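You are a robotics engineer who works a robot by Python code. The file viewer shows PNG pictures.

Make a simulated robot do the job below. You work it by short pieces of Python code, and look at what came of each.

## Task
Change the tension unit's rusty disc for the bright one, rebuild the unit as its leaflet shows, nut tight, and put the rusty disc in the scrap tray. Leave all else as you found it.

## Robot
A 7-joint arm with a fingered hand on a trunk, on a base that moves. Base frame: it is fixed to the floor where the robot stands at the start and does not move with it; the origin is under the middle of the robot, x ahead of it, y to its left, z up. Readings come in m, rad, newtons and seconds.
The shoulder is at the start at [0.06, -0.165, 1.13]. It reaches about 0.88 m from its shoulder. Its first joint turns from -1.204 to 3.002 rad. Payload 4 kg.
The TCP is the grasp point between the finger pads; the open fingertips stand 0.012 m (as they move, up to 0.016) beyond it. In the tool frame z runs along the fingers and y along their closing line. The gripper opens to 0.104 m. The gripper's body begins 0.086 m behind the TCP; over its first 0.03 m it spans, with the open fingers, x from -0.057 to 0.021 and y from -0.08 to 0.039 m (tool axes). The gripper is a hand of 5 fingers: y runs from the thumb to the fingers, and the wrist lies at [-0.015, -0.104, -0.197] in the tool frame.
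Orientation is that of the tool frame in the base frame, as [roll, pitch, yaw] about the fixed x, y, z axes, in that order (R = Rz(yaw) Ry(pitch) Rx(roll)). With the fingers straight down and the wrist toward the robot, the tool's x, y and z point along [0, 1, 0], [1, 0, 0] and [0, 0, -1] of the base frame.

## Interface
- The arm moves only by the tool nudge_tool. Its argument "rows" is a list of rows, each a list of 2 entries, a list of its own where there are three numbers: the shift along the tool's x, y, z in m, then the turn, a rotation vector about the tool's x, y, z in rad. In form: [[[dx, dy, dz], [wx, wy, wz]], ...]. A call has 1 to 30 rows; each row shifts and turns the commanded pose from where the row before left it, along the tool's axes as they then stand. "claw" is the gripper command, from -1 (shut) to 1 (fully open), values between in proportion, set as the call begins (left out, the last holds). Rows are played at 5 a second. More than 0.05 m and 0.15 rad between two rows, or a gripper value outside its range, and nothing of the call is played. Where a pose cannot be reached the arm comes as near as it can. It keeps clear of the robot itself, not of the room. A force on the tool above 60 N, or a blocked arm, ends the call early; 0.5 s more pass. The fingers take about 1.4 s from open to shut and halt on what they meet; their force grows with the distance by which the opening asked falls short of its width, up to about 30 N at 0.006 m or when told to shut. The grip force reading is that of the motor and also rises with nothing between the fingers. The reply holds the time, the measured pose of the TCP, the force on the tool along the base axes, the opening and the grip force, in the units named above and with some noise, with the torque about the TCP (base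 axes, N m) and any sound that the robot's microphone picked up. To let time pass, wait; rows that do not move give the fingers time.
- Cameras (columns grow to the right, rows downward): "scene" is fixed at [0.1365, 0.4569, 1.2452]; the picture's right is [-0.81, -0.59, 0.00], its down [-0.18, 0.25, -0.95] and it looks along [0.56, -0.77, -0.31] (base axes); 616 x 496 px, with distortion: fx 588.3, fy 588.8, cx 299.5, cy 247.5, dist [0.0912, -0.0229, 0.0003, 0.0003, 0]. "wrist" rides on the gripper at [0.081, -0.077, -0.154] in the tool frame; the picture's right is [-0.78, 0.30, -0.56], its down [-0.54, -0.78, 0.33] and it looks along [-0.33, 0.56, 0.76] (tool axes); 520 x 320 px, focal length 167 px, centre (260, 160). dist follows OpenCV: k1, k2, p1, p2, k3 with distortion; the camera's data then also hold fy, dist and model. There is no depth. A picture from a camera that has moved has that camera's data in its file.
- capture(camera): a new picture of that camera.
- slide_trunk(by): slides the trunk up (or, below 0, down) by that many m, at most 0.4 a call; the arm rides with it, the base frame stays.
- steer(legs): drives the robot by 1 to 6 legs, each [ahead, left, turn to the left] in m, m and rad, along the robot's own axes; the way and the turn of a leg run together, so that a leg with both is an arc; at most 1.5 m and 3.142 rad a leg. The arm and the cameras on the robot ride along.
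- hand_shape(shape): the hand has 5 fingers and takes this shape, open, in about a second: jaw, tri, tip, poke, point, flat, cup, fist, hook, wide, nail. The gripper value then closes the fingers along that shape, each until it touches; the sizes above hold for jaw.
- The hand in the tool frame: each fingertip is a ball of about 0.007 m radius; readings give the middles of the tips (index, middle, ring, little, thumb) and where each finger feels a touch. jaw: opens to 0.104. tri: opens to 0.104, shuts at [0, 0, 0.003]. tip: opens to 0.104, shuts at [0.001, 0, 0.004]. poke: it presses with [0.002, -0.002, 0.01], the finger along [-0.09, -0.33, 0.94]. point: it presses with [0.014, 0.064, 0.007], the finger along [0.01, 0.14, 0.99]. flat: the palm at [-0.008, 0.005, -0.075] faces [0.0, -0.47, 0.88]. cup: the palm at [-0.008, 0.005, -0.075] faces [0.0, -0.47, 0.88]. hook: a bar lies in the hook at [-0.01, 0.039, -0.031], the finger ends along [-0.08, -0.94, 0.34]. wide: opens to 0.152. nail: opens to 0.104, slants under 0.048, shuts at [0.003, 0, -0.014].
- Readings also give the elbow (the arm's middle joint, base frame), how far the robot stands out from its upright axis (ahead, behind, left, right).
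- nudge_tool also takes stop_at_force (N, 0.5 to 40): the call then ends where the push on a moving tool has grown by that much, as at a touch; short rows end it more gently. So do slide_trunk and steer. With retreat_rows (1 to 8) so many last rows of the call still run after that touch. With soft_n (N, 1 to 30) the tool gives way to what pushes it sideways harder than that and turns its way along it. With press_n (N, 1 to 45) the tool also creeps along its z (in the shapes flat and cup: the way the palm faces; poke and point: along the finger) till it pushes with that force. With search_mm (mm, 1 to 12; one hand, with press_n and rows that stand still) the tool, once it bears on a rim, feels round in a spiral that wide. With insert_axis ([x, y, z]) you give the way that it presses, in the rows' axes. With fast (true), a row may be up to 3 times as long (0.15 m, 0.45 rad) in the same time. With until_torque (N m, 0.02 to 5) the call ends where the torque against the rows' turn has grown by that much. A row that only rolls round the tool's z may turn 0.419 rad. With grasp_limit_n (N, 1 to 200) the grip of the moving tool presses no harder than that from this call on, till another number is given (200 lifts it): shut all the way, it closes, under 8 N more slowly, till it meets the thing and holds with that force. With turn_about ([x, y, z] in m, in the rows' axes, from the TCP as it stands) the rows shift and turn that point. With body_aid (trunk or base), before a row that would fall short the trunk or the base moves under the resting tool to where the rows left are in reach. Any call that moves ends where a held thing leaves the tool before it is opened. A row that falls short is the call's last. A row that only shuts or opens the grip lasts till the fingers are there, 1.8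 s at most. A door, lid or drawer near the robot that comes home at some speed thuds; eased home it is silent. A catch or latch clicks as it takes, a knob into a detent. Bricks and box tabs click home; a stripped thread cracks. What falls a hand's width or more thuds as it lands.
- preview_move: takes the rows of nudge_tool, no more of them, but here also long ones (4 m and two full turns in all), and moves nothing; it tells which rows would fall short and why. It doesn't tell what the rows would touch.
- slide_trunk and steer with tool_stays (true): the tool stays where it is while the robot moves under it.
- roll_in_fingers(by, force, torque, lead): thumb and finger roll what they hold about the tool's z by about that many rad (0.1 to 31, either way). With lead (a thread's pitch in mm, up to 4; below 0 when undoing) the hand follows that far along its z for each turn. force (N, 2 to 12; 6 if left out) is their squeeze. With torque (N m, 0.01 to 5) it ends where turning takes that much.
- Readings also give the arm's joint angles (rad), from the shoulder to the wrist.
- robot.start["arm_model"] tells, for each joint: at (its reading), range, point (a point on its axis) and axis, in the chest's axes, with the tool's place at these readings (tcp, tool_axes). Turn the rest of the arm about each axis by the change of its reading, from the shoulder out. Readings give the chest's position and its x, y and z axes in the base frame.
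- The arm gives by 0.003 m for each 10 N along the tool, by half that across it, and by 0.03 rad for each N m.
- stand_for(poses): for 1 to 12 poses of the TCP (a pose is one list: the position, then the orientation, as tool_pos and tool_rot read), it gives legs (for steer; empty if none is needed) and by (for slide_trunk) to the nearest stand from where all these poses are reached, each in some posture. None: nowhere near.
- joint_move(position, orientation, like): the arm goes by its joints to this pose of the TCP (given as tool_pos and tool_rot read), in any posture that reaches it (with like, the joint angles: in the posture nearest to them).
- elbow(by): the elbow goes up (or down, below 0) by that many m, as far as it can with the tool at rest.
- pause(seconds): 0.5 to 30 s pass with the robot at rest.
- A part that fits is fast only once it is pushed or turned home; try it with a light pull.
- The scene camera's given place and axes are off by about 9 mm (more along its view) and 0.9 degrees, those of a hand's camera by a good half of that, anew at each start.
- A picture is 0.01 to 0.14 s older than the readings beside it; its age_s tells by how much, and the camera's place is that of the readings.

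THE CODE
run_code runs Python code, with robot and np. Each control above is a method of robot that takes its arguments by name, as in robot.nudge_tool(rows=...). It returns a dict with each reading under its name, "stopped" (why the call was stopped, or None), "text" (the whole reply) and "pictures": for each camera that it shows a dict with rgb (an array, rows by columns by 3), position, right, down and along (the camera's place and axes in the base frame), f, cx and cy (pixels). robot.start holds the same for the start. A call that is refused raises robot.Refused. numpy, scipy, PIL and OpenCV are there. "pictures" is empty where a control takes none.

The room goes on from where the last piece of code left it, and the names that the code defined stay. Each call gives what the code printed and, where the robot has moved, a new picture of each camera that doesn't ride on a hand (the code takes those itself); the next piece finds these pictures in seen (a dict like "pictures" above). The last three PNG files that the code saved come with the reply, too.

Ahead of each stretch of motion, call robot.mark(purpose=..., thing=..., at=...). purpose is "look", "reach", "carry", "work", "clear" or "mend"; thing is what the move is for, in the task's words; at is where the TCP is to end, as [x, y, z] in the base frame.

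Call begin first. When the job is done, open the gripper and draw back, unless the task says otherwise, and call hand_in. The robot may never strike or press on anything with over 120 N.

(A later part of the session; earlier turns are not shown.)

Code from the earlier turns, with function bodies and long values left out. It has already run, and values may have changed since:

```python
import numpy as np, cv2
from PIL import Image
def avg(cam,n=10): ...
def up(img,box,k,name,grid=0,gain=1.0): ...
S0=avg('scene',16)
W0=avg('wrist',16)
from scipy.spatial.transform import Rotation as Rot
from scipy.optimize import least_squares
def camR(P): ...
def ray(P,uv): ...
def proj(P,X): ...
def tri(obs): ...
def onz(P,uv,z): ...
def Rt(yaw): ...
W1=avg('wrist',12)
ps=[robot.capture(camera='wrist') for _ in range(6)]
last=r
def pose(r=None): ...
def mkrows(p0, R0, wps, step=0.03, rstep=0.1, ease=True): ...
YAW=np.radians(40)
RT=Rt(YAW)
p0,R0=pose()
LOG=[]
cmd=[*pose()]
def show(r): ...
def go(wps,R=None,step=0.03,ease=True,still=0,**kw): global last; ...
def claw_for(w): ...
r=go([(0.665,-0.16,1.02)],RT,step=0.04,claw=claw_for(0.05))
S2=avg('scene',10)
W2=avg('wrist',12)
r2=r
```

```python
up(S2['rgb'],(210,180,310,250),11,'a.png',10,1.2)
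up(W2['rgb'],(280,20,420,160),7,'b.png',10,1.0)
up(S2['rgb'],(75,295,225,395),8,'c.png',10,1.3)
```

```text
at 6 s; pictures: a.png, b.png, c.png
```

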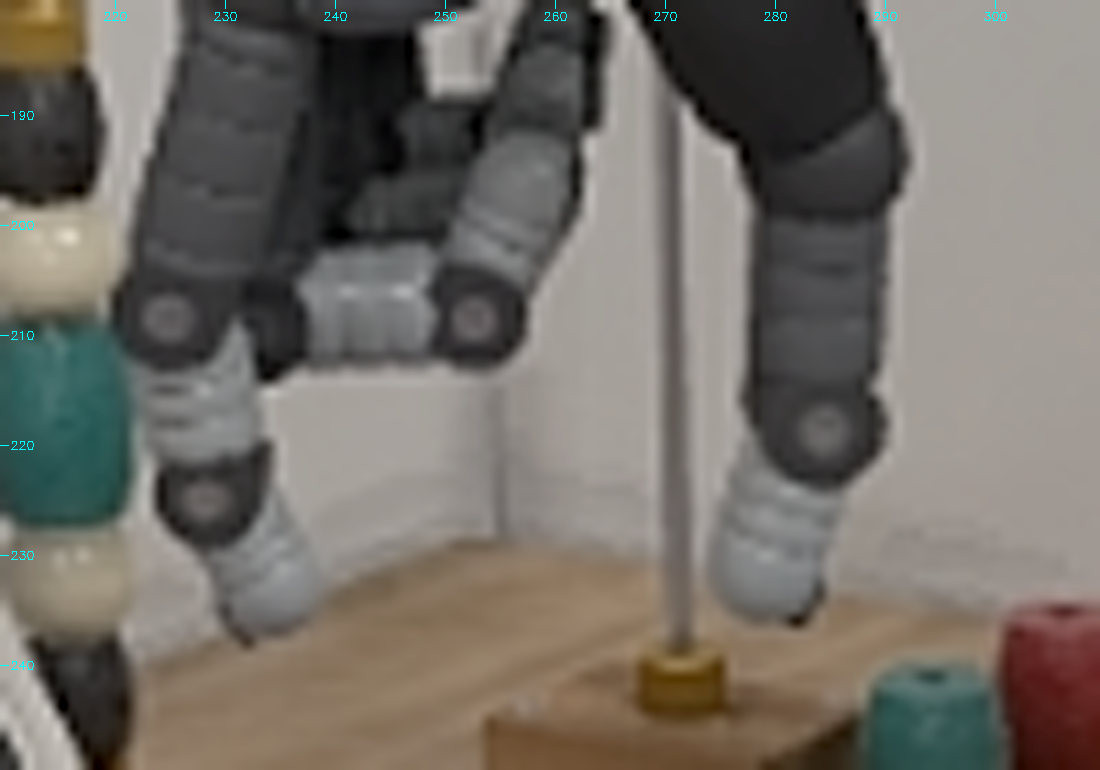

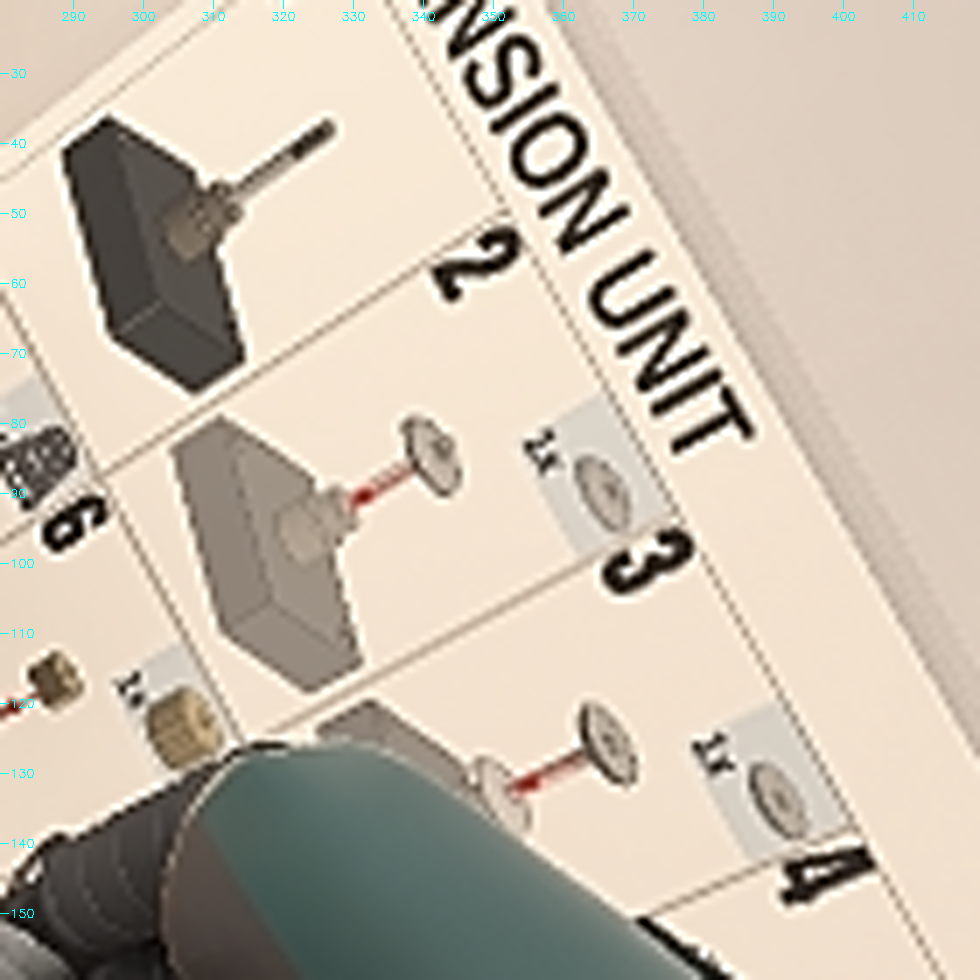

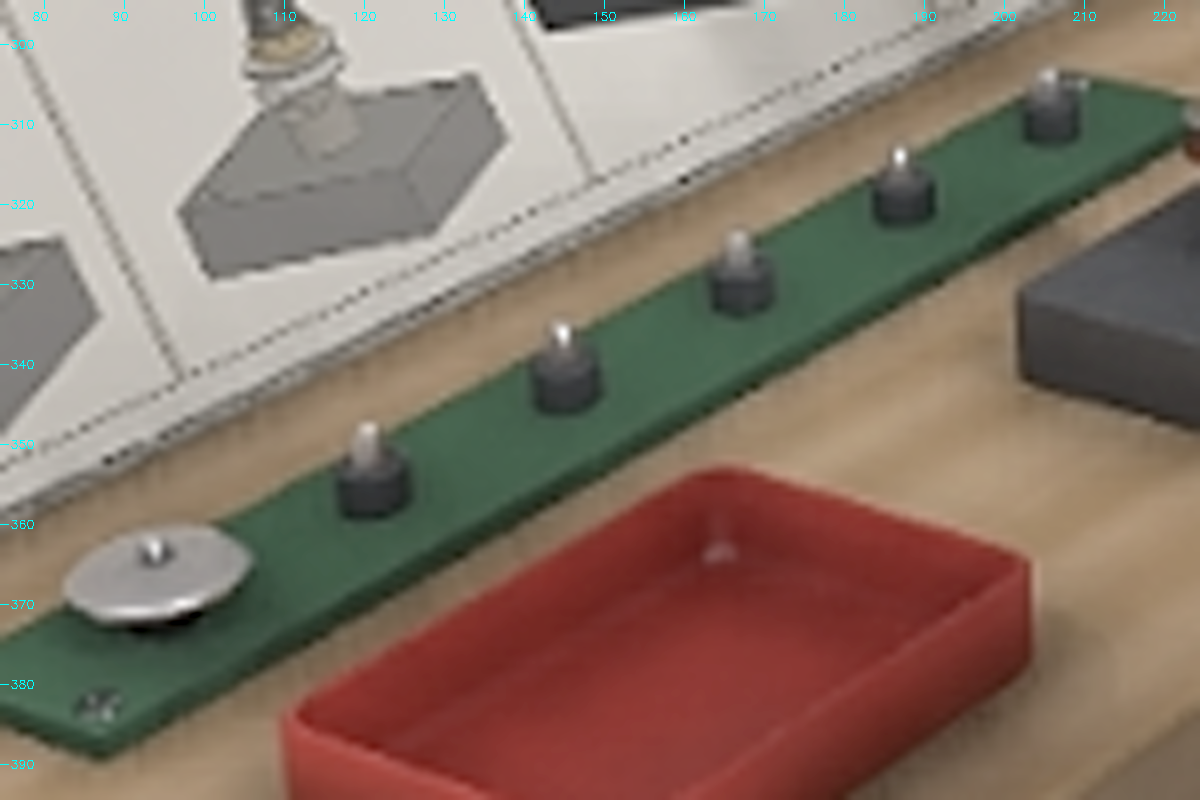

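```python
views={'S':S0,'W0':W0,'W1':W1,'W2':W2}
obs={ 'S':{'nut':(231.0,285.9),'scA':(231.4,335.75),'flt':(232.8,339.1),'flb':(233.0,350.7),'blt':(201.6,331.0),'frt':(263.3,319.9),'frb':(263.5,330.5),
 'p1':(93.6,362.75),'p2':(120.4,348.4),'p3':(144.6,335.9),'p4':(166.75,324.4),'p5':(186.9,313.9),'p6':(205.5,304.0),'rsc':(86.75,382.75),'leaf':(232,281)},
'W0':{'nut':(184.5,33.2),'scA':(164,49.3),'scB':(194.2,57.8),'p6':(207.0,49.8),'p5':(192.7,38.8),'p3':(162.3,14.8),'p2':(144.7,2),'flt':(159.6,49.7),'blt':(170.7,39.3),'frt':(187.5,67.7),'frb':(187.5,73),'flb':(159.7,54.5),'leaf':(244.7,72.5),'rbr':(215.7,56.8)},
'W1':{'nut':(132.5,68.8),'scA':(109.2,87.2),'scB':(154.2,93.1),'flt':(103.5,88.1),'blt':(122.1,71.6),'brt':(158.8,93.8),'frt':(145.2,109.2),'frb':(144.5,113.9),'flb':(104.5,93.1),
 'p1':(60.2,7.1),'p2':(87.8,24.9),'p3':(112.4,40.6),'p4':(134.4,55.2),'p5':(155.2,67.8),'p6':(173.9,79.9),'rbr':(187.5,86.4),'rsc':(42.6,7.2),'leaf':(225,101.3)},
'W2':{'nut':(239.8,181.05),'scA':(206.4,178.5),'scB':(240.8,197.8),'flt':(201.3,177.2),'flb':(198.3,179.0),'blt':(227.1,165.1),'brt':(245.0,199.2),'frt':(221.3,215.0),'frb':(217.7,216.5),'rbr':(274.0,196.8),
 'p1':(219.0,99.8),'p2':(228.1,117.1),'p3':(237.5,134.4),'p4':(247.05,152.05),'p5':(256.6,170.0),'p6':(265.7,188.4),'rsc':(207.0,94.8)}}
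CAMT=np.array([0.081,-0.077,-0.154])
def toolpose_from_cam(P,Rtc,ptc):
    Rc=camR(P); R=Rc@Rtc.T; return P['position']-R@ptc,R
for P,rr in((W0,robot.start),(W2,r2)):
    p,R=pose(rr); print(R.inv().apply(P['position']-p), (R.as_matrix().T@camR(P)).T)
P=robot.start['pictures']['wrist']; p,R=pose(robot.start); print(R.inv().apply(P['position']-p), (R.as_matrix().T@camR(P)).T)
```

```text
[ 0.0816 -0.0792 -0.1535] [[-0.7761  0.2952 -0.5573]
 [-0.5351 -0.7759  0.3342]
 [-0.3337  0.5575  0.7601]]
[ 0.0809 -0.0782 -0.153 ] [[-0.7769  0.2949 -0.5563]
 [-0.5338 -0.7771  0.3336]
 [-0.3339  0.5561  0.7611]]
[ 0.0816 -0.0792 -0.1535] [[-0.7761  0.2952 -0.5573]
 [-0.5351 -0.7759  0.3342]
 [-0.3337  0.5575  0.7601]]
at 6 s; pictures: none, as the robot has not moved
```

```python
pairs=[(W0,robot.start),(W2,r2)]
def mount():
    ps=[];Rs=[]
    for P,rr in pairs:
        p,R=pose(rr); ps.append(R.inv().apply(P['position']-p)); Rs.append(R.as_matrix().T@camR(P))
    return np.mean(ps,0),Rot.from_matrix(np.array(Rs)).mean().as_matrix(),np.array(ps)
pairs.append((W1,{'tool_pos':[0.5322,-0.3893,1.103],'tool_rot':[-3.139,-0.002,1.571]}))
ptc,Rtc,allp=mount(); print(allp)
def corr(P,d):
    R=camR(P); Q=dict(P); Q['position']=P['position']+R@d[:3]; R2=R@Rot.from_rotvec(d[3:]).as_matrix()
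    Q['right'],Q['down'],Q['along']=R2.T; return Q
# fingertip ties: (view, wrist view giving the tool pose, tip in tool frame, pixel)
tips=[('S','W2',[0.0004,0.0319,0.004],(233.9,232.9)),('S','W2',[0,-0.0332,0.0033],(279.0,231.5)),
      ('W2','W2',[0.0004,0.0319,0.004],(267.0,169.7)),('W2','W2',[0,-0.0332,0.0033],(250,221.8))]
def BA(verbose=True):
    names=sorted({k for v in obs.values() for k in v}); wv=[k for k in views if k!='S']
    names=[n for n in names if sum(n in o for o in obs.values())>1]
    X0=np.array([tri([(views[v],o[n]) for v,o in obs.items() if n in o])[0] for n in names])
    def unpack(x):
        ds,dw=x[:6],x[6:12]; dv=x[12:12+6*len(wv)].reshape(-1,6); X=x[12+6*len(wv):].reshape(-1,3)
        C={'S':corr(views['S'],ds)}
        for i,k in enumerate(wv): C[k]=corr(views[k],dw+dv[i])
        return ds,dw,dv,dict(zip(names,X)),C
    def res(x):
        ds,dw,dv,X,C=unpack(x); r=[ds[:3]/0.007,ds[3:]/0.012,dw[:3]/0.004,dw[3:]/0.007,(dv[:,:3]/0.0004).ravel(),(dv[:,3:]/0.001).ravel()]
        for v,o in obs.items():
            ns=[n for n in o if n in X]
            if ns: r.append(((proj(C[v],np.array([X[n] for n in ns]))-np.array([o[n] for n in ns]))/0.35).ravel())
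        for v,wvv,t,uv in tips:
            p,R=toolpose_from_cam(views[wvv],Rtc,ptc); r.append((proj(C[v],p+R@np.array(t))[0]-uv)/0.45)
        pz=np.array([X['p%d'%i] for i in range(1,7)])
        r.append((pz[:,2]-pz[:,2].mean())/0.0002); r.append((np.diff(pz,2,axis=0)/0.0002).ravel())
        bz=np.array([X[n][2] for n in('flt','blt','brt','frt')]); r.append((bz-bz.mean())/0.0003)
        r.append((X['flt']-X['flb'])[:2]/0.0003); r.append((X['frt']-X['frb'])[:2]/0.0003)
        return np.concatenate(r)
    s=least_squares(res,np.r_[np.zeros(12+6*len(wv)),X0.ravel()],loss='soft_l1',x_scale=0.001)
    ds,dw,dv,X,C=unpack(s.x)
    cov=np.linalg.inv(s.jac.T@s.jac); sd=np.sqrt(np.diag(cov))[12+6*len(wv):].reshape(-1,3)
    if verbose:
        print('cost',s.cost,len(s.fun),'ds',ds,'dw',dw); print(dv)
        for n,e in zip(names,sd): print(n,X[n],e)
        for v,wvv,t,uv in tips:
            p,R=toolpose_from_cam(views[wvv],Rtc,ptc); print(v,wvv,proj(C[v],p+R@np.array(t))[0]-uv)
    return ds,dw,X,C
ds,dw,X,C=BA()
```

```text
[[ 0.0816 -0.0792 -0.1535]
 [ 0.0809 -0.0782 -0.153 ]
 [ 0.0794 -0.0791 -0.1548]]
cost 29.99167901864421 192 ds [ 0.0005  0.0008 -0.0131  0.0147  0.003   0.0062] dw [-0.0018 -0.0043  0.0044 -0.0116  0.0028  0.002 ]
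[[ 0.0003  0.0001  0.0001 -0.0006  0.0016  0.0004]
 [-0.0002 -0.0001 -0.0002  0.0006 -0.0013 -0.0002]
 [-0.     -0.      0.0001 -0.0001 -0.     -0.0001]]
blt [ 0.7211 -0.0955  0.8704] [0.0011 0.0008 0.0013]
brt [ 0.7279 -0.1731  0.8705] [0.0013 0.0009 0.0013]
flb [ 0.6634 -0.1006  0.8529] [0.0009 0.0007 0.0013]
flt [ 0.6634 -0.1008  0.8705] [0.0009 0.0007 0.0013]
frb [ 0.6707 -0.1782  0.8531] [0.0009 0.0008 0.0014]
frt [ 0.6708 -0.1781  0.8706] [0.0009 0.0007 0.0013]
leaf [ 0.851  -0.304   0.8576] [0.0024 0.0014 0.0022]
nut [ 0.6962 -0.1365  0.9344] [0.0009 0.0007 0.0011]
p1 [0.768  0.0555 0.8706] [0.0015 0.001  0.0016]
p2 [0.7723 0.0099 0.8706] [0.0014 0.0009 0.0016]
p3 [ 0.7766 -0.0358  0.8706] [0.0014 0.0008 0.0016]
p4 [ 0.7809 -0.0815  0.8705] [0.0013 0.0008 0.0016]
p5 [ 0.7852 -0.1272  0.8705] [0.0014 0.0008 0.0016]
p6 [ 0.7894 -0.1729  0.8705] [0.0014 0.0009 0.0016]
rbr [ 0.8122 -0.2013  0.8553] [0.0024 0.0011 0.0026]
rsc [0.7528 0.0779 0.8568] [0.0015 0.0011 0.0018]
scA [ 0.671  -0.1065  0.8718] [0.001  0.0007 0.0013]
scB [ 0.7207 -0.1666  0.871 ] [0.0016 0.0009 0.0021]
S W2 [0.0215 0.2043]
S W2 [-0.0482 -0.0565]
W2 W2 [-0.1471 -0.419 ]
W2 W2 [0.1384 0.195 ]
at 6 s; pictures: none, as the robot has not moved
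```

```python
robot.mark(purpose='reach',thing='nut of the tension unit',at=[0.696,-0.1367,0.955])
r=go([(0.692,-0.1395,0.98),(0.696,-0.1367,0.955)],step=0.025,claw=claw_for(0.042))
S3=avg('scene',10); W3=avg('wrist',12); r3=r
pairs.append((W3,r3)); print(mount()[2])
p,R=toolpose_from_cam(W3,Rtc,ptc); print(p,Rot.from_matrix(R).as_euler('xyz'))
up(W3['rgb'],(200,130,320,240),9,'a.png',10,1.2)
up(S3['rgb'],(190,240,280,355),9,'b.png',10,1.2)
up(W3['rgb'],(0,0,520,320),2,'c.png',20)
```

```text
t 7.5 pos [0.6947, -0.1379, 0.9557] rot [-3.14, -0.001, 2.269] F [-0.1, -0.4, 1.0] T [0.0, 0.01, -0.02] open 0.0424 grip 0.1 stopped None
    fingertips: [[-0.0004, 0.0281, 0.0044], [-0.0089, -0.0043, -0.0464], [-0.0249, -0.0078, -0.0558], [-0.0368, -0.0086, -0.0617], [0.0001, -0.0292, 0.0033]] | joints allow a turn about the tool's z of: [0.0, -1.745]
[[ 0.0816 -0.0792 -0.1535]
 [ 0.0809 -0.0782 -0.153 ]
 [ 0.0794 -0.0791 -0.1548]
 [ 0.0821 -0.0766 -0.1555]]
[ 0.6952 -0.1349  0.9572] [-3.1395 -0.0029  2.271 ]
at 7 s; pictures: scene, a.png, b.png, c.png
```

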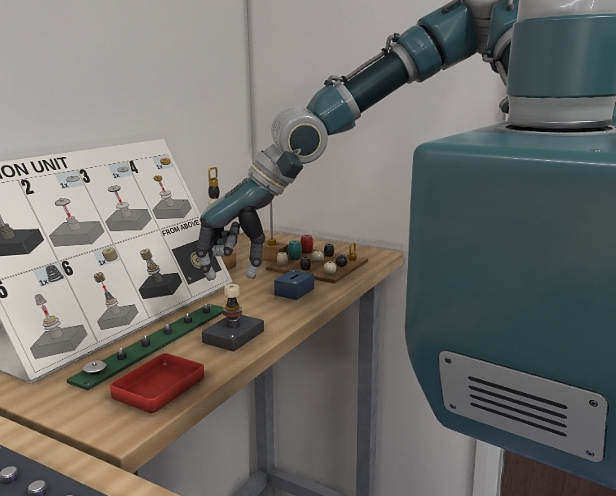

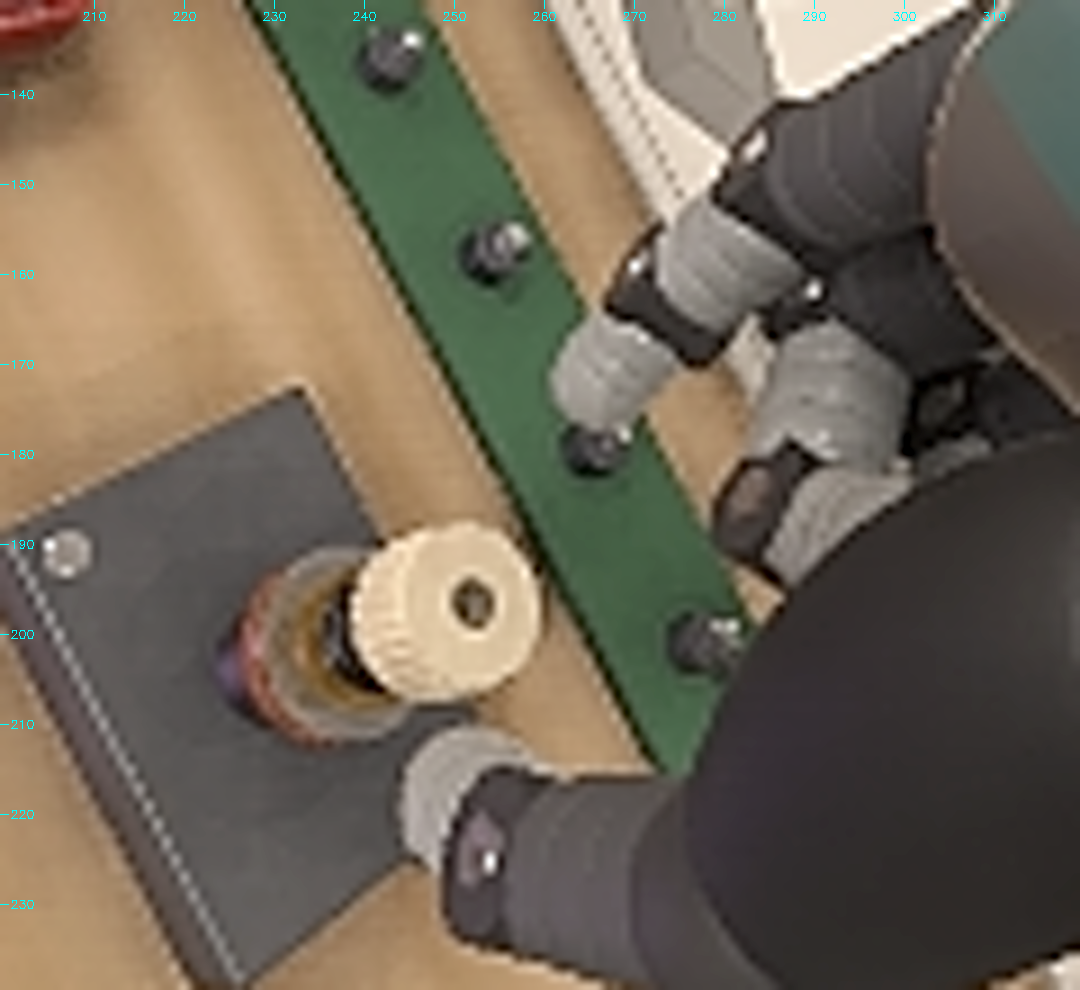

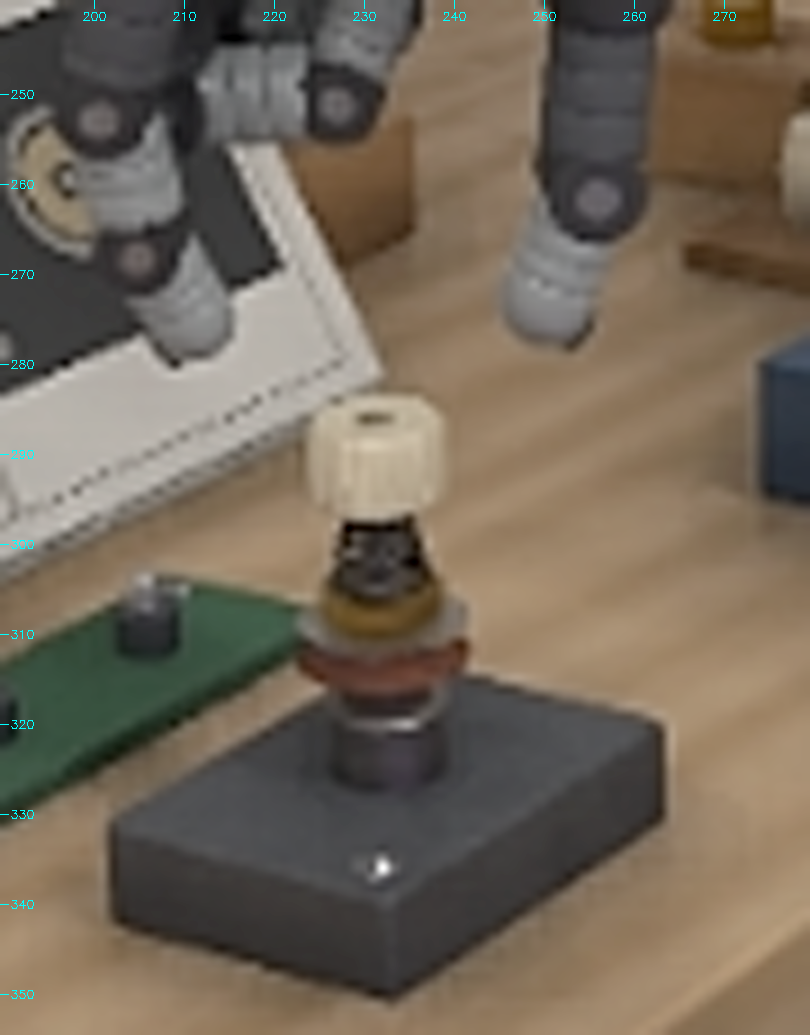

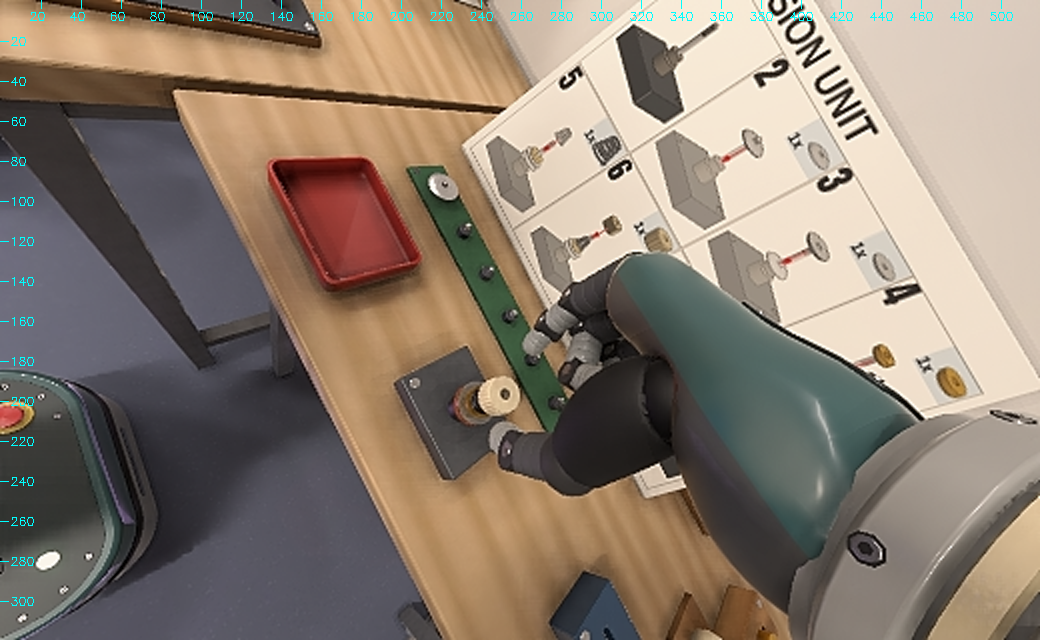

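```python
up(W3['rgb'],(195,75,275,155),12,'a.png',10,1.2)
up(W3['rgb'],(190,165,270,245),12,'b.png',10,1.3)
up(W3['rgb'],(350,50,490,210),6,'c.png',10,1.0)
```

```text
at 7 s; pictures: a.png, b.png, c.png
```

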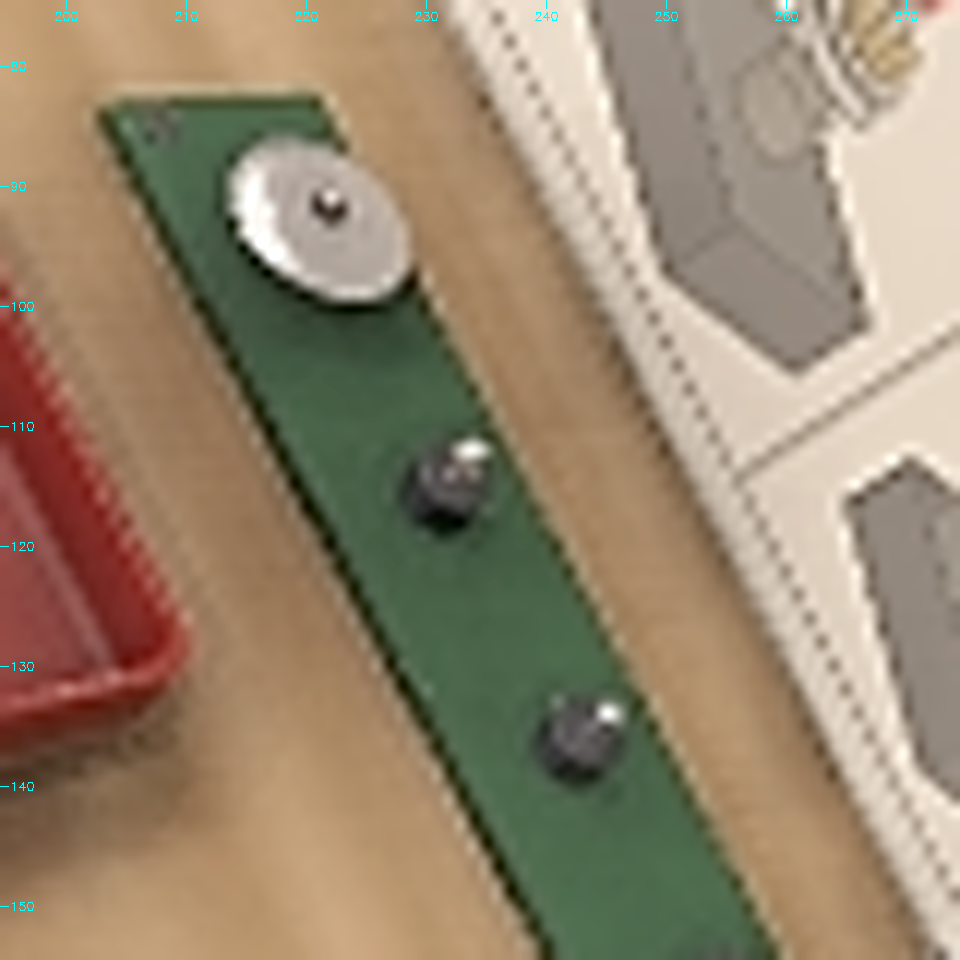

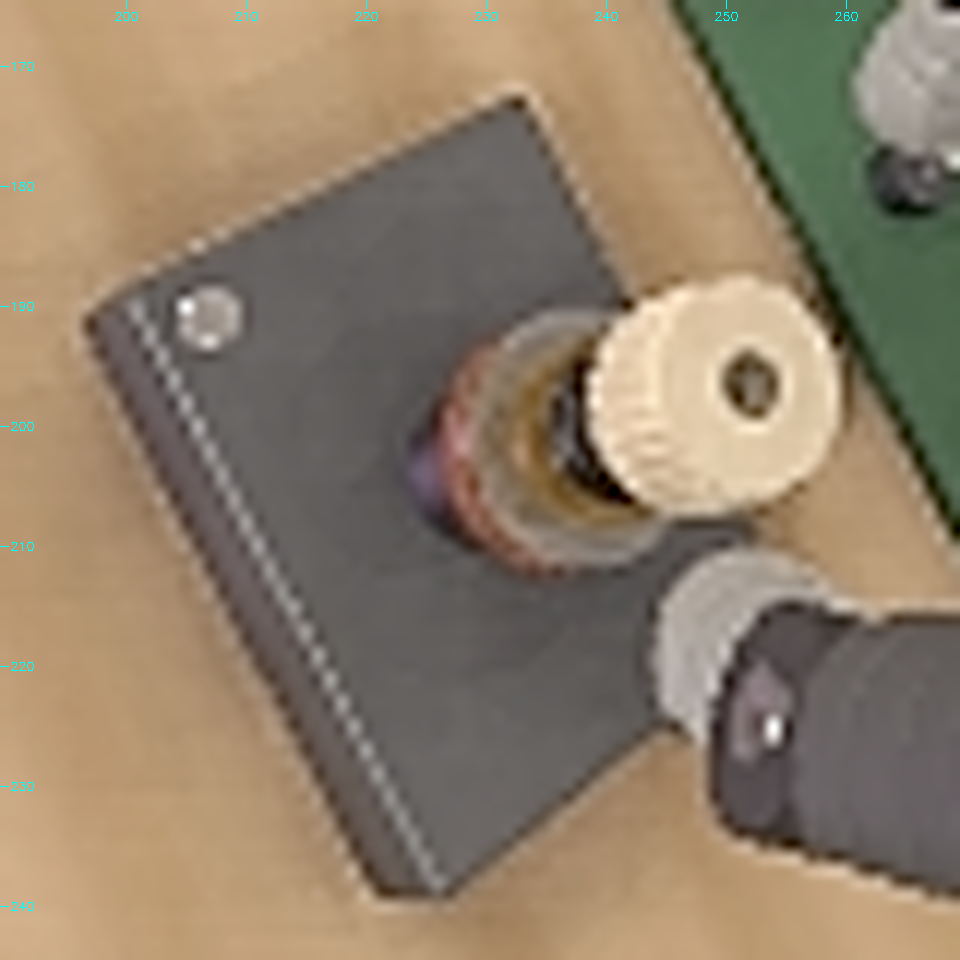

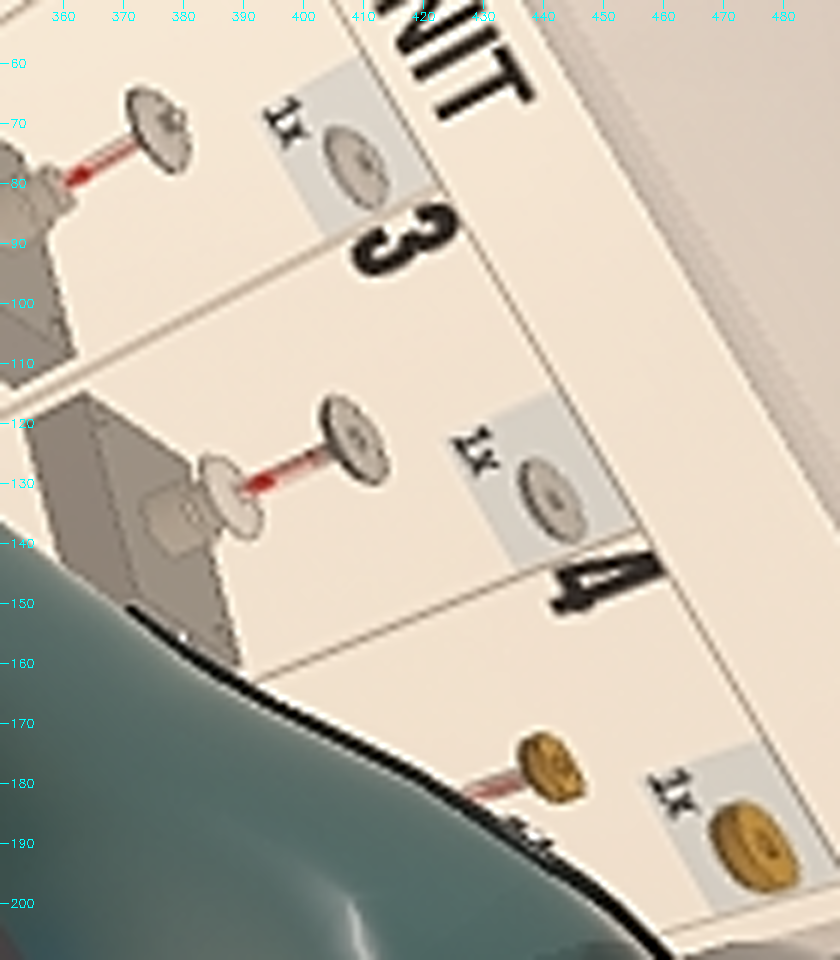

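```python
def px(x0,y0,k,X,Y): return (x0+X/k-0.5,y0+Y/k-0.5)
views['W3']=W3
obs['W3']={'nut':(252.1,196.55),'scA':px(190,165,12,210,318),'blt':px(190,165,12,522,90),'flt':px(190,165,12,128,293),'flb':px(190,165,12,80,320),'frt':px(190,165,12,446,900),'frb':px(190,165,12,375,898),
 'p1':px(195,75,12,331,200),'p2':px(195,75,12,471,452),'p3':px(195,75,12,609,713),'p4':(256.6,155.8),'p5':(268.6,177.6),'p6':(280.3,199.5),'rsc':px(195,75,12,156,124)}
tips+=[('S','W3',[0.0,0.0281,0.0042],(210.8,274.5)),('S','W3',[0,-0.0292,0.0033],(250.4,273.2)),('W3','W3',[0.0,0.0281,0.0042],(265.9,171.5)),('W3','W3',[0,-0.0292,0.0033],(251.7,217.8))]
reads={'W0':robot.start,'W1':pairs[2][1],'W2':r2,'W3':r3}
ptc,Rtc,_=mount()
def wcam(p,R,dw):
    Rm=R.as_matrix(); Rc=Rm@Rtc
    P={'position':p+Rm@ptc,'right':Rc[:,0],'down':Rc[:,1],'along':Rc[:,2],'f':167.1,'cx':260.,'cy':160.}
    return corr(P,dw)
def BA(verbose=True):
    names=sorted({k for v in obs.values() for k in v}); wv=[k for k in views if k!='S']
    names=[n for n in names if sum(n in o for o in obs.values())>1]
    X0=np.array([tri([(views[v],o[n]) for v,o in obs.items() if n in o])[0] for n in names])
    def unpack(x):
        ds,dw=x[:6],x[6:12]; dv=x[12:12+6*len(wv)].reshape(-1,6); X=x[12+6*len(wv):].reshape(-1,3)
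        C={'S':corr(views['S'],ds)}; T={}
        for i,k in enumerate(wv):
            p,R=pose(reads[k]); T[k]=(p+dv[i,:3],Rot.from_rotvec(dv[i,3:])*R); C[k]=wcam(*T[k],dw)
        return ds,dw,dv,dict(zip(names,X)),C,T
    def res(x):
        ds,dw,dv,X,C,T=unpack(x); r=[ds[:3]/0.008,ds[3:]/0.012,dw[:3]/0.004,dw[3:]/0.007,(dv[:,:3]/0.0005).ravel(),(dv[:,3:]/0.0015).ravel()]
        for v,o in obs.items():
            ns=[n for n in o if n in X]
            if ns: r.append(((proj(C[v],np.array([X[n] for n in ns]))-np.array([o[n] for n in ns]))/0.3).ravel())
        for v,wvv,t,uv in tips:
            p,R=T[wvv]; r.append((proj(C[v],p+R.apply(t))[0]-uv)/0.4)
        pz=np.array([X['p%d'%i] for i in range(1,7)])
        r.append((pz[:,2]-pz[:,2].mean())/0.0002); r.append((np.diff(pz,2,axis=0)/0.0002).ravel())
        bz=np.array([X[n][2] for n in('flt','blt','brt','frt')]); r.append((bz-bz.mean())/0.0003)
        r.append((X['flt']-X['flb'])[:2]/0.0003); r.append((X['frt']-X['frb'])[:2]/0.0003)
        r.append(((X['flt']+X['blt']+X['brt']+X['frt'])/4-X['nut'])[:2]/0.0003)
        return np.concatenate(r)
    s=least_squares(res,np.r_[np.zeros(12+6*len(wv)),X0.ravel()],loss='soft_l1',x_scale=0.001)
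    ds,dw,dv,X,C,T=unpack(s.x)
    cov=np.linalg.inv(s.jac.T@s.jac); sd=np.sqrt(np.diag(cov))[12+6*len(wv):].reshape(-1,3)
    if verbose:
        print('cost',s.cost,len(s.fun),'ds',ds,'dw',dw); print(dv)
        for n,e in zip(names,sd): print(n,X[n],e)
        for v,wvv,t,uv in tips:
            p,R=T[wvv]; print(v,wvv,proj(C[v],p+R.apply(t))[0]-uv)
    return ds,dw,X,C,T
ds,dw,X,C,T=BA()
def circ(c,rad,R=None,n=72):
    a=np.linspace(0,2*np.pi,n); P=np.stack([rad*np.cos(a),rad*np.sin(a),0*a],1)
    if R is not None: P=R.apply(P)
    return np.array(c)+P
def overlay(P,img,box,k,curves,name,gain=1.3,grid=10,dots=True):
    im=up(img,box,k,None,grid,gain)
    for cv,col in curves:
        uv=(proj(P,cv)-[box[0],box[1]]+0.5)*k
        for q in uv: cv2.circle(im,(int(round(q[0])),int(round(q[1]))),1 if len(uv)>3 else 3,col,-1)
    if name: Image.fromarray(im).save(name)
    return im
ax=X['nut'][:2]
stack=[(0.9344,0.0105),(0.9215,0.0112),(0.9025,0.010),(0.8975,0.014),(0.8915,0.014),(0.8705,0.0095)]
cv=[(circ([*ax,z],rr,n=48),(0,255,0)) for z,rr in stack]
overlay(C['S'],S3['rgb'],(210,278,255,335),18,cv,'a.png')
overlay(C['W3'],W3['rgb'],(215,180,270,220),18,cv,'b.png')
```

```text
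cost 50.0982028183767 236 ds [ 0.0025  0.0003 -0.0093  0.0136  0.0016  0.0061] dw [-0.0023 -0.0022  0.0071 -0.01    0.0044  0.0024]
[[ 0.0001  0.      0.0001  0.     -0.0006 -0.0002]
 [-0.     -0.0002 -0.      0.0001  0.     -0.0001]
 [-0.0003 -0.0004 -0.0012 -0.0006  0.0002 -0.0004]
 [ 0.0002  0.0016  0.0006 -0.0002  0.0001  0.0003]]
blt [ 0.7213 -0.0971  0.8698] [0.0009 0.0011 0.0013]
brt [ 0.728  -0.1744  0.8699] [0.001  0.001  0.0013]
flb [ 0.6637 -0.1024  0.8522] [0.0008 0.001  0.0013]
flt [ 0.6638 -0.1027  0.8699] [0.0008 0.001  0.0013]
frb [ 0.6708 -0.1799  0.8524] [0.0008 0.0009 0.0014]
frt [ 0.671  -0.1798  0.8701] [0.0008 0.0009 0.0013]
leaf [ 0.8508 -0.3049  0.8569] [0.002  0.0014 0.002 ]
nut [ 0.696  -0.1384  0.9336] [0.0008 0.0009 0.0011]
p1 [0.7682 0.0531 0.8698] [0.0012 0.0014 0.0015]
p2 [0.7724 0.0076 0.8698] [0.0011 0.0013 0.0015]
p3 [ 0.7767 -0.0379  0.8698] [0.0011 0.0012 0.0015]
p4 [ 0.7809 -0.0833  0.8698] [0.0011 0.0011 0.0015]
p5 [ 0.7851 -0.1288  0.8698] [0.0011 0.0011 0.0015]
p6 [ 0.7893 -0.1743  0.8697] [0.0011 0.0011 0.0015]
rbr [ 0.8121 -0.2026  0.8546] [0.002  0.0012 0.0023]
rsc [0.7529 0.0755 0.856 ] [0.0012 0.0015 0.0016]
scA [ 0.6712 -0.1086  0.8711] [0.0008 0.001  0.0013]
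scB [ 0.7209 -0.1681  0.8701] [0.0014 0.001  0.002 ]
S W2 [-0.0573 -0.036 ]
S W2 [ 0.0359 -0.3097]
W2 W2 [ 0.0178 -1.0979]
W2 W2 [0.1312 0.1563]
S W3 [0.3464 0.8235]
S W3 [-0.1183  0.354 ]
W3 W3 [ 0.4227 -0.1005]
W3 W3 [-0.2792  0.221 ]
at 7 s; pictures: a.png, b.png
```

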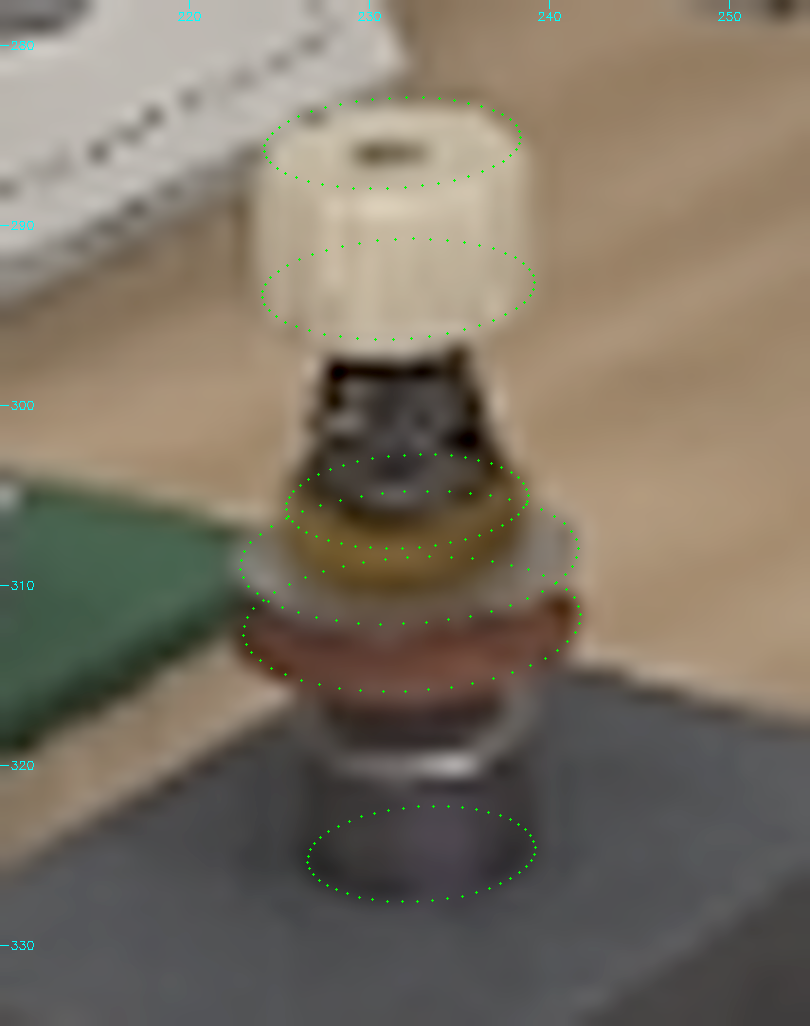

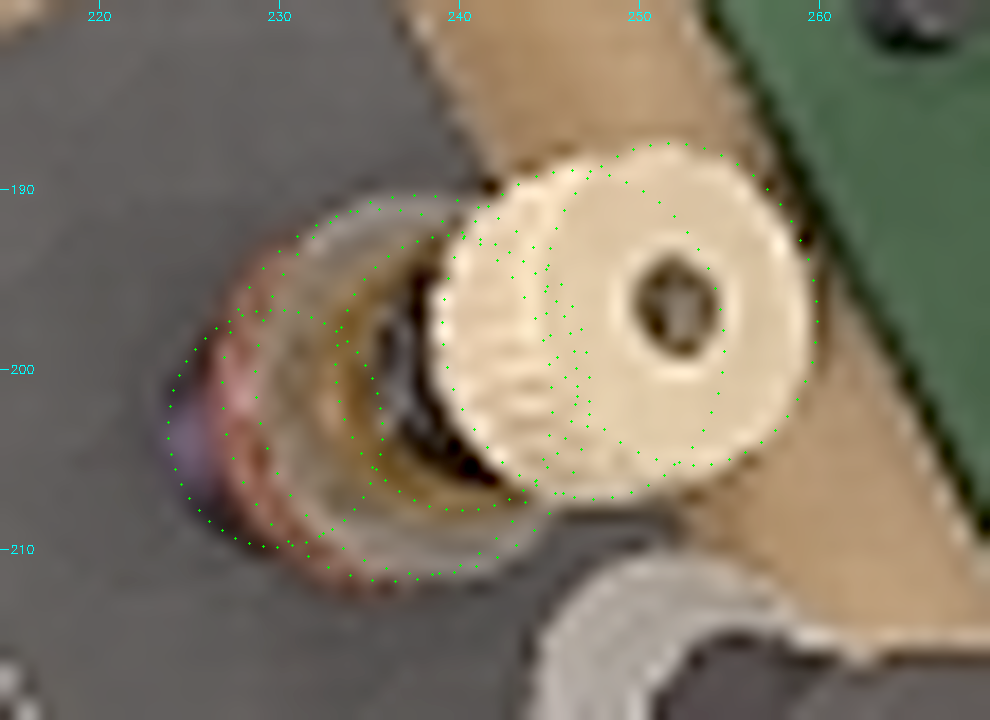

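```python
for k in ('W0','W1','W2','W3'):
    p,R=toolpose_from_cam(views[k],Rtc,ptc); pr,Rr=pose(reads[k])
    print(k,'cam-derived',p,Rot.from_matrix(R).as_euler('xyz'),'read',pr,'BA',T[k][0])
reads_tcp=dict(reads)
reads={}
for k in ('W0','W1','W2','W3'):
    p,R=toolpose_from_cam(views[k],Rtc,ptc); reads[k]={'tool_pos':p,'tool_rot':Rot.from_matrix(R).as_euler('xyz')}
o2=BA()
print(ptc)
```

```text
W0 cam-derived [ 0.3469 -0.3903  1.1034] [-3.1411 -0.0015  1.5718] read [ 0.3476 -0.3909  1.104 ] BA [ 0.3477 -0.3909  1.1041]
W1 cam-derived [ 0.5312 -0.3912  1.1037] [-3.1385 -0.0008  1.5694] read [ 0.5322 -0.3893  1.103 ] BA [ 0.5322 -0.3895  1.103 ]
W2 cam-derived [ 0.6643 -0.1604  1.0204] [-3.1398 -0.0013  2.2684] read [ 0.6642 -0.1603  1.0217] BA [ 0.6639 -0.1607  1.0205]
W3 cam-derived [ 0.6951 -0.1357  0.9568] [-3.1396 -0.0024  2.2705] read [ 0.6947 -0.1379  0.9557] BA [ 0.6949 -0.1363  0.9563]
cost 47.19908524873394 236 ds [ 0.0016  0.0006 -0.0137  0.0138  0.0024  0.0069] dw [-0.002  -0.0022  0.0063 -0.0094  0.0034  0.0034]
[[ 0.     -0.0003  0.     -0.0007 -0.0003 -0.0016]
 [-0.      0.0005  0.0001  0.0016 -0.0001  0.0014]
 [-0.0001 -0.      0.0001  0.     -0.0002  0.0001]
 [ 0.0001 -0.0001 -0.0002 -0.0009  0.     -0.0005]]
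blt [ 0.7217 -0.0963  0.8695] [0.0009 0.0007 0.001 ]
brt [ 0.7283 -0.1739  0.8695] [0.001  0.0008 0.001 ]
flb [ 0.6638 -0.1015  0.8518] [0.0007 0.0006 0.001 ]
flt [ 0.6638 -0.1018  0.8696] [0.0007 0.0006 0.001 ]
frb [ 0.6709 -0.1794  0.8519] [0.0008 0.0006 0.0011]
frt [ 0.6711 -0.1793  0.8697] [0.0008 0.0006 0.001 ]
leaf [ 0.8514 -0.305   0.8566] [0.002  0.0011 0.0018]
nut [ 0.6963 -0.1378  0.9335] [0.0007 0.0006 0.0008]
p1 [0.7687 0.0547 0.8696] [0.0012 0.0009 0.0012]
p2 [0.773  0.009  0.8696] [0.0011 0.0008 0.0012]
p3 [ 0.7772 -0.0367  0.8696] [0.0011 0.0007 0.0012]
p4 [ 0.7814 -0.0823  0.8696] [0.001  0.0007 0.0012]
p5 [ 0.7856 -0.128   0.8696] [0.0011 0.0007 0.0012]
p6 [ 0.7898 -0.1737  0.8695] [0.0011 0.0008 0.0012]
rbr [ 0.8128 -0.2021  0.8541] [0.0021 0.0009 0.0022]
rsc [0.7533 0.0773 0.8559] [0.0012 0.001  0.0013]
scA [ 0.6714 -0.1078  0.8708] [0.0008 0.0006 0.001 ]
scB [ 0.7212 -0.1675  0.8697] [0.0013 0.0008 0.0018]
S W2 [0.0618 0.092 ]
S W2 [-0.0747 -0.1849]
W2 W2 [-0.0205 -0.9631]
W2 W2 [0.181  0.0422]
S W3 [0.4438 0.5908]
S W3 [-0.1948  0.058 ]
W3 W3 [0.3881 0.0233]
W3 W3 [-0.2372  0.1283]
[ 0.081  -0.0783 -0.1542]
at 7 s; pictures: none, as the robot has not moved
```

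```python
import inspect
def here():
    P=robot.capture(camera='wrist')['pictures']['wrist']; p,R=toolpose_from_cam(P,Rtc,ptc); return p,Rot.from_matrix(R)
ERR=[]
def go(wps,R=None,step=0.03,ease=True,still=0,**kw):
    global last
    p0,R0=here(); R=R if R is not None else RT
    rows=mkrows(p0,R0,(wps,R),step=step,ease=ease)+[[[0,0,0],[0,0,0]]]*still
    r=robot.nudge_tool(rows=rows,**kw); last=r; LOG.append(r); show(r)
    p,Rr=here(); ERR.append((p,np.array(r['tool_pos']),np.array(wps[-1])))
    print('    true',p,'err mm',(p-wps[-1])*1000,'rot err',(Rr*R.inv()).as_rotvec()); return r
ds,dw,X,C,T=o2
CS=C['S']
def snap(n=10):
    S=avg('scene',n); W=avg('wrist',n); p,R=toolpose_from_cam(W,Rtc,ptc); R=Rot.from_matrix(R)
    return {'S':S['rgb'],'W':W['rgb'],'p':p,'R':R,'CW':wcam(p,R,dw),'Wraw':W}
POST=np.array([0.6963,-0.1378])
robot.mark(purpose='reach',thing='nut of the tension unit',at=[*POST,0.9305])
r=go([(*POST,0.9305)],step=0.012,claw=claw_for(0.034))
A4=snap(); r4=r
def both(A,cv,c3,name='a.png',ks=14,kw=14,hs=32,hw=32,gain=1.3):
    u=proj(CS,c3)[0].round().astype(int); v=proj(A['CW'],c3)[0].round().astype(int)
    a=overlay(CS,A['S'],(u[0]-hs,u[1]-hs,u[0]+hs,u[1]+hs),ks,cv,None,gain)
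    b=overlay(A['CW'],A['W'],(v[0]-hw,v[1]-hw,v[0]+hw,v[1]+hw),kw,cv,None,gain)
    Image.fromarray(np.hstack([a,b])).save(name)
def ball(P,c,rad):
    v=np.array(c)-P['position']; v/=np.linalg.norm(v); R,_=Rot.align_vectors([v],[[0,0,1]]); return circ(c,rad,R,30)
def tipsw(A,r): return [A['p']+A['R'].apply(r['fingertips'][i]) for i in range(5)]
tp=tipsw(A4,r)
both(A4,[(circ([*POST,0.9335],0.0105,n=40),(0,255,0)),(np.array([tp[0],tp[4]]),(255,0,0))],np.array([*POST,0.925]),ks=11,kw=11)
```

```text
t 8.5 pos [0.6955, -0.1385, 0.9304] rot [-3.14, -0.001, 2.269] F [1.0, 0.4, 0.2] T [-0.02, 0.02, 0.01] open 0.0325 grip 0.0 stopped None
    fingertips: [[0.0002, 0.0256, 0.004], [-0.0089, -0.0043, -0.0464], [-0.0248, -0.0071, -0.0551], [-0.0372, -0.0078, -0.0621], [0.0003, -0.0238, 0.0026]] | joints allow a turn about the tool's z of: [0.0, 0.0]
    true [ 0.697  -0.1391  0.9292] err mm [ 0.6893 -1.2868 -1.3341] rot err [-0.0006  0.003   0.0003]
at 8 s; pictures: scene, a.png
```

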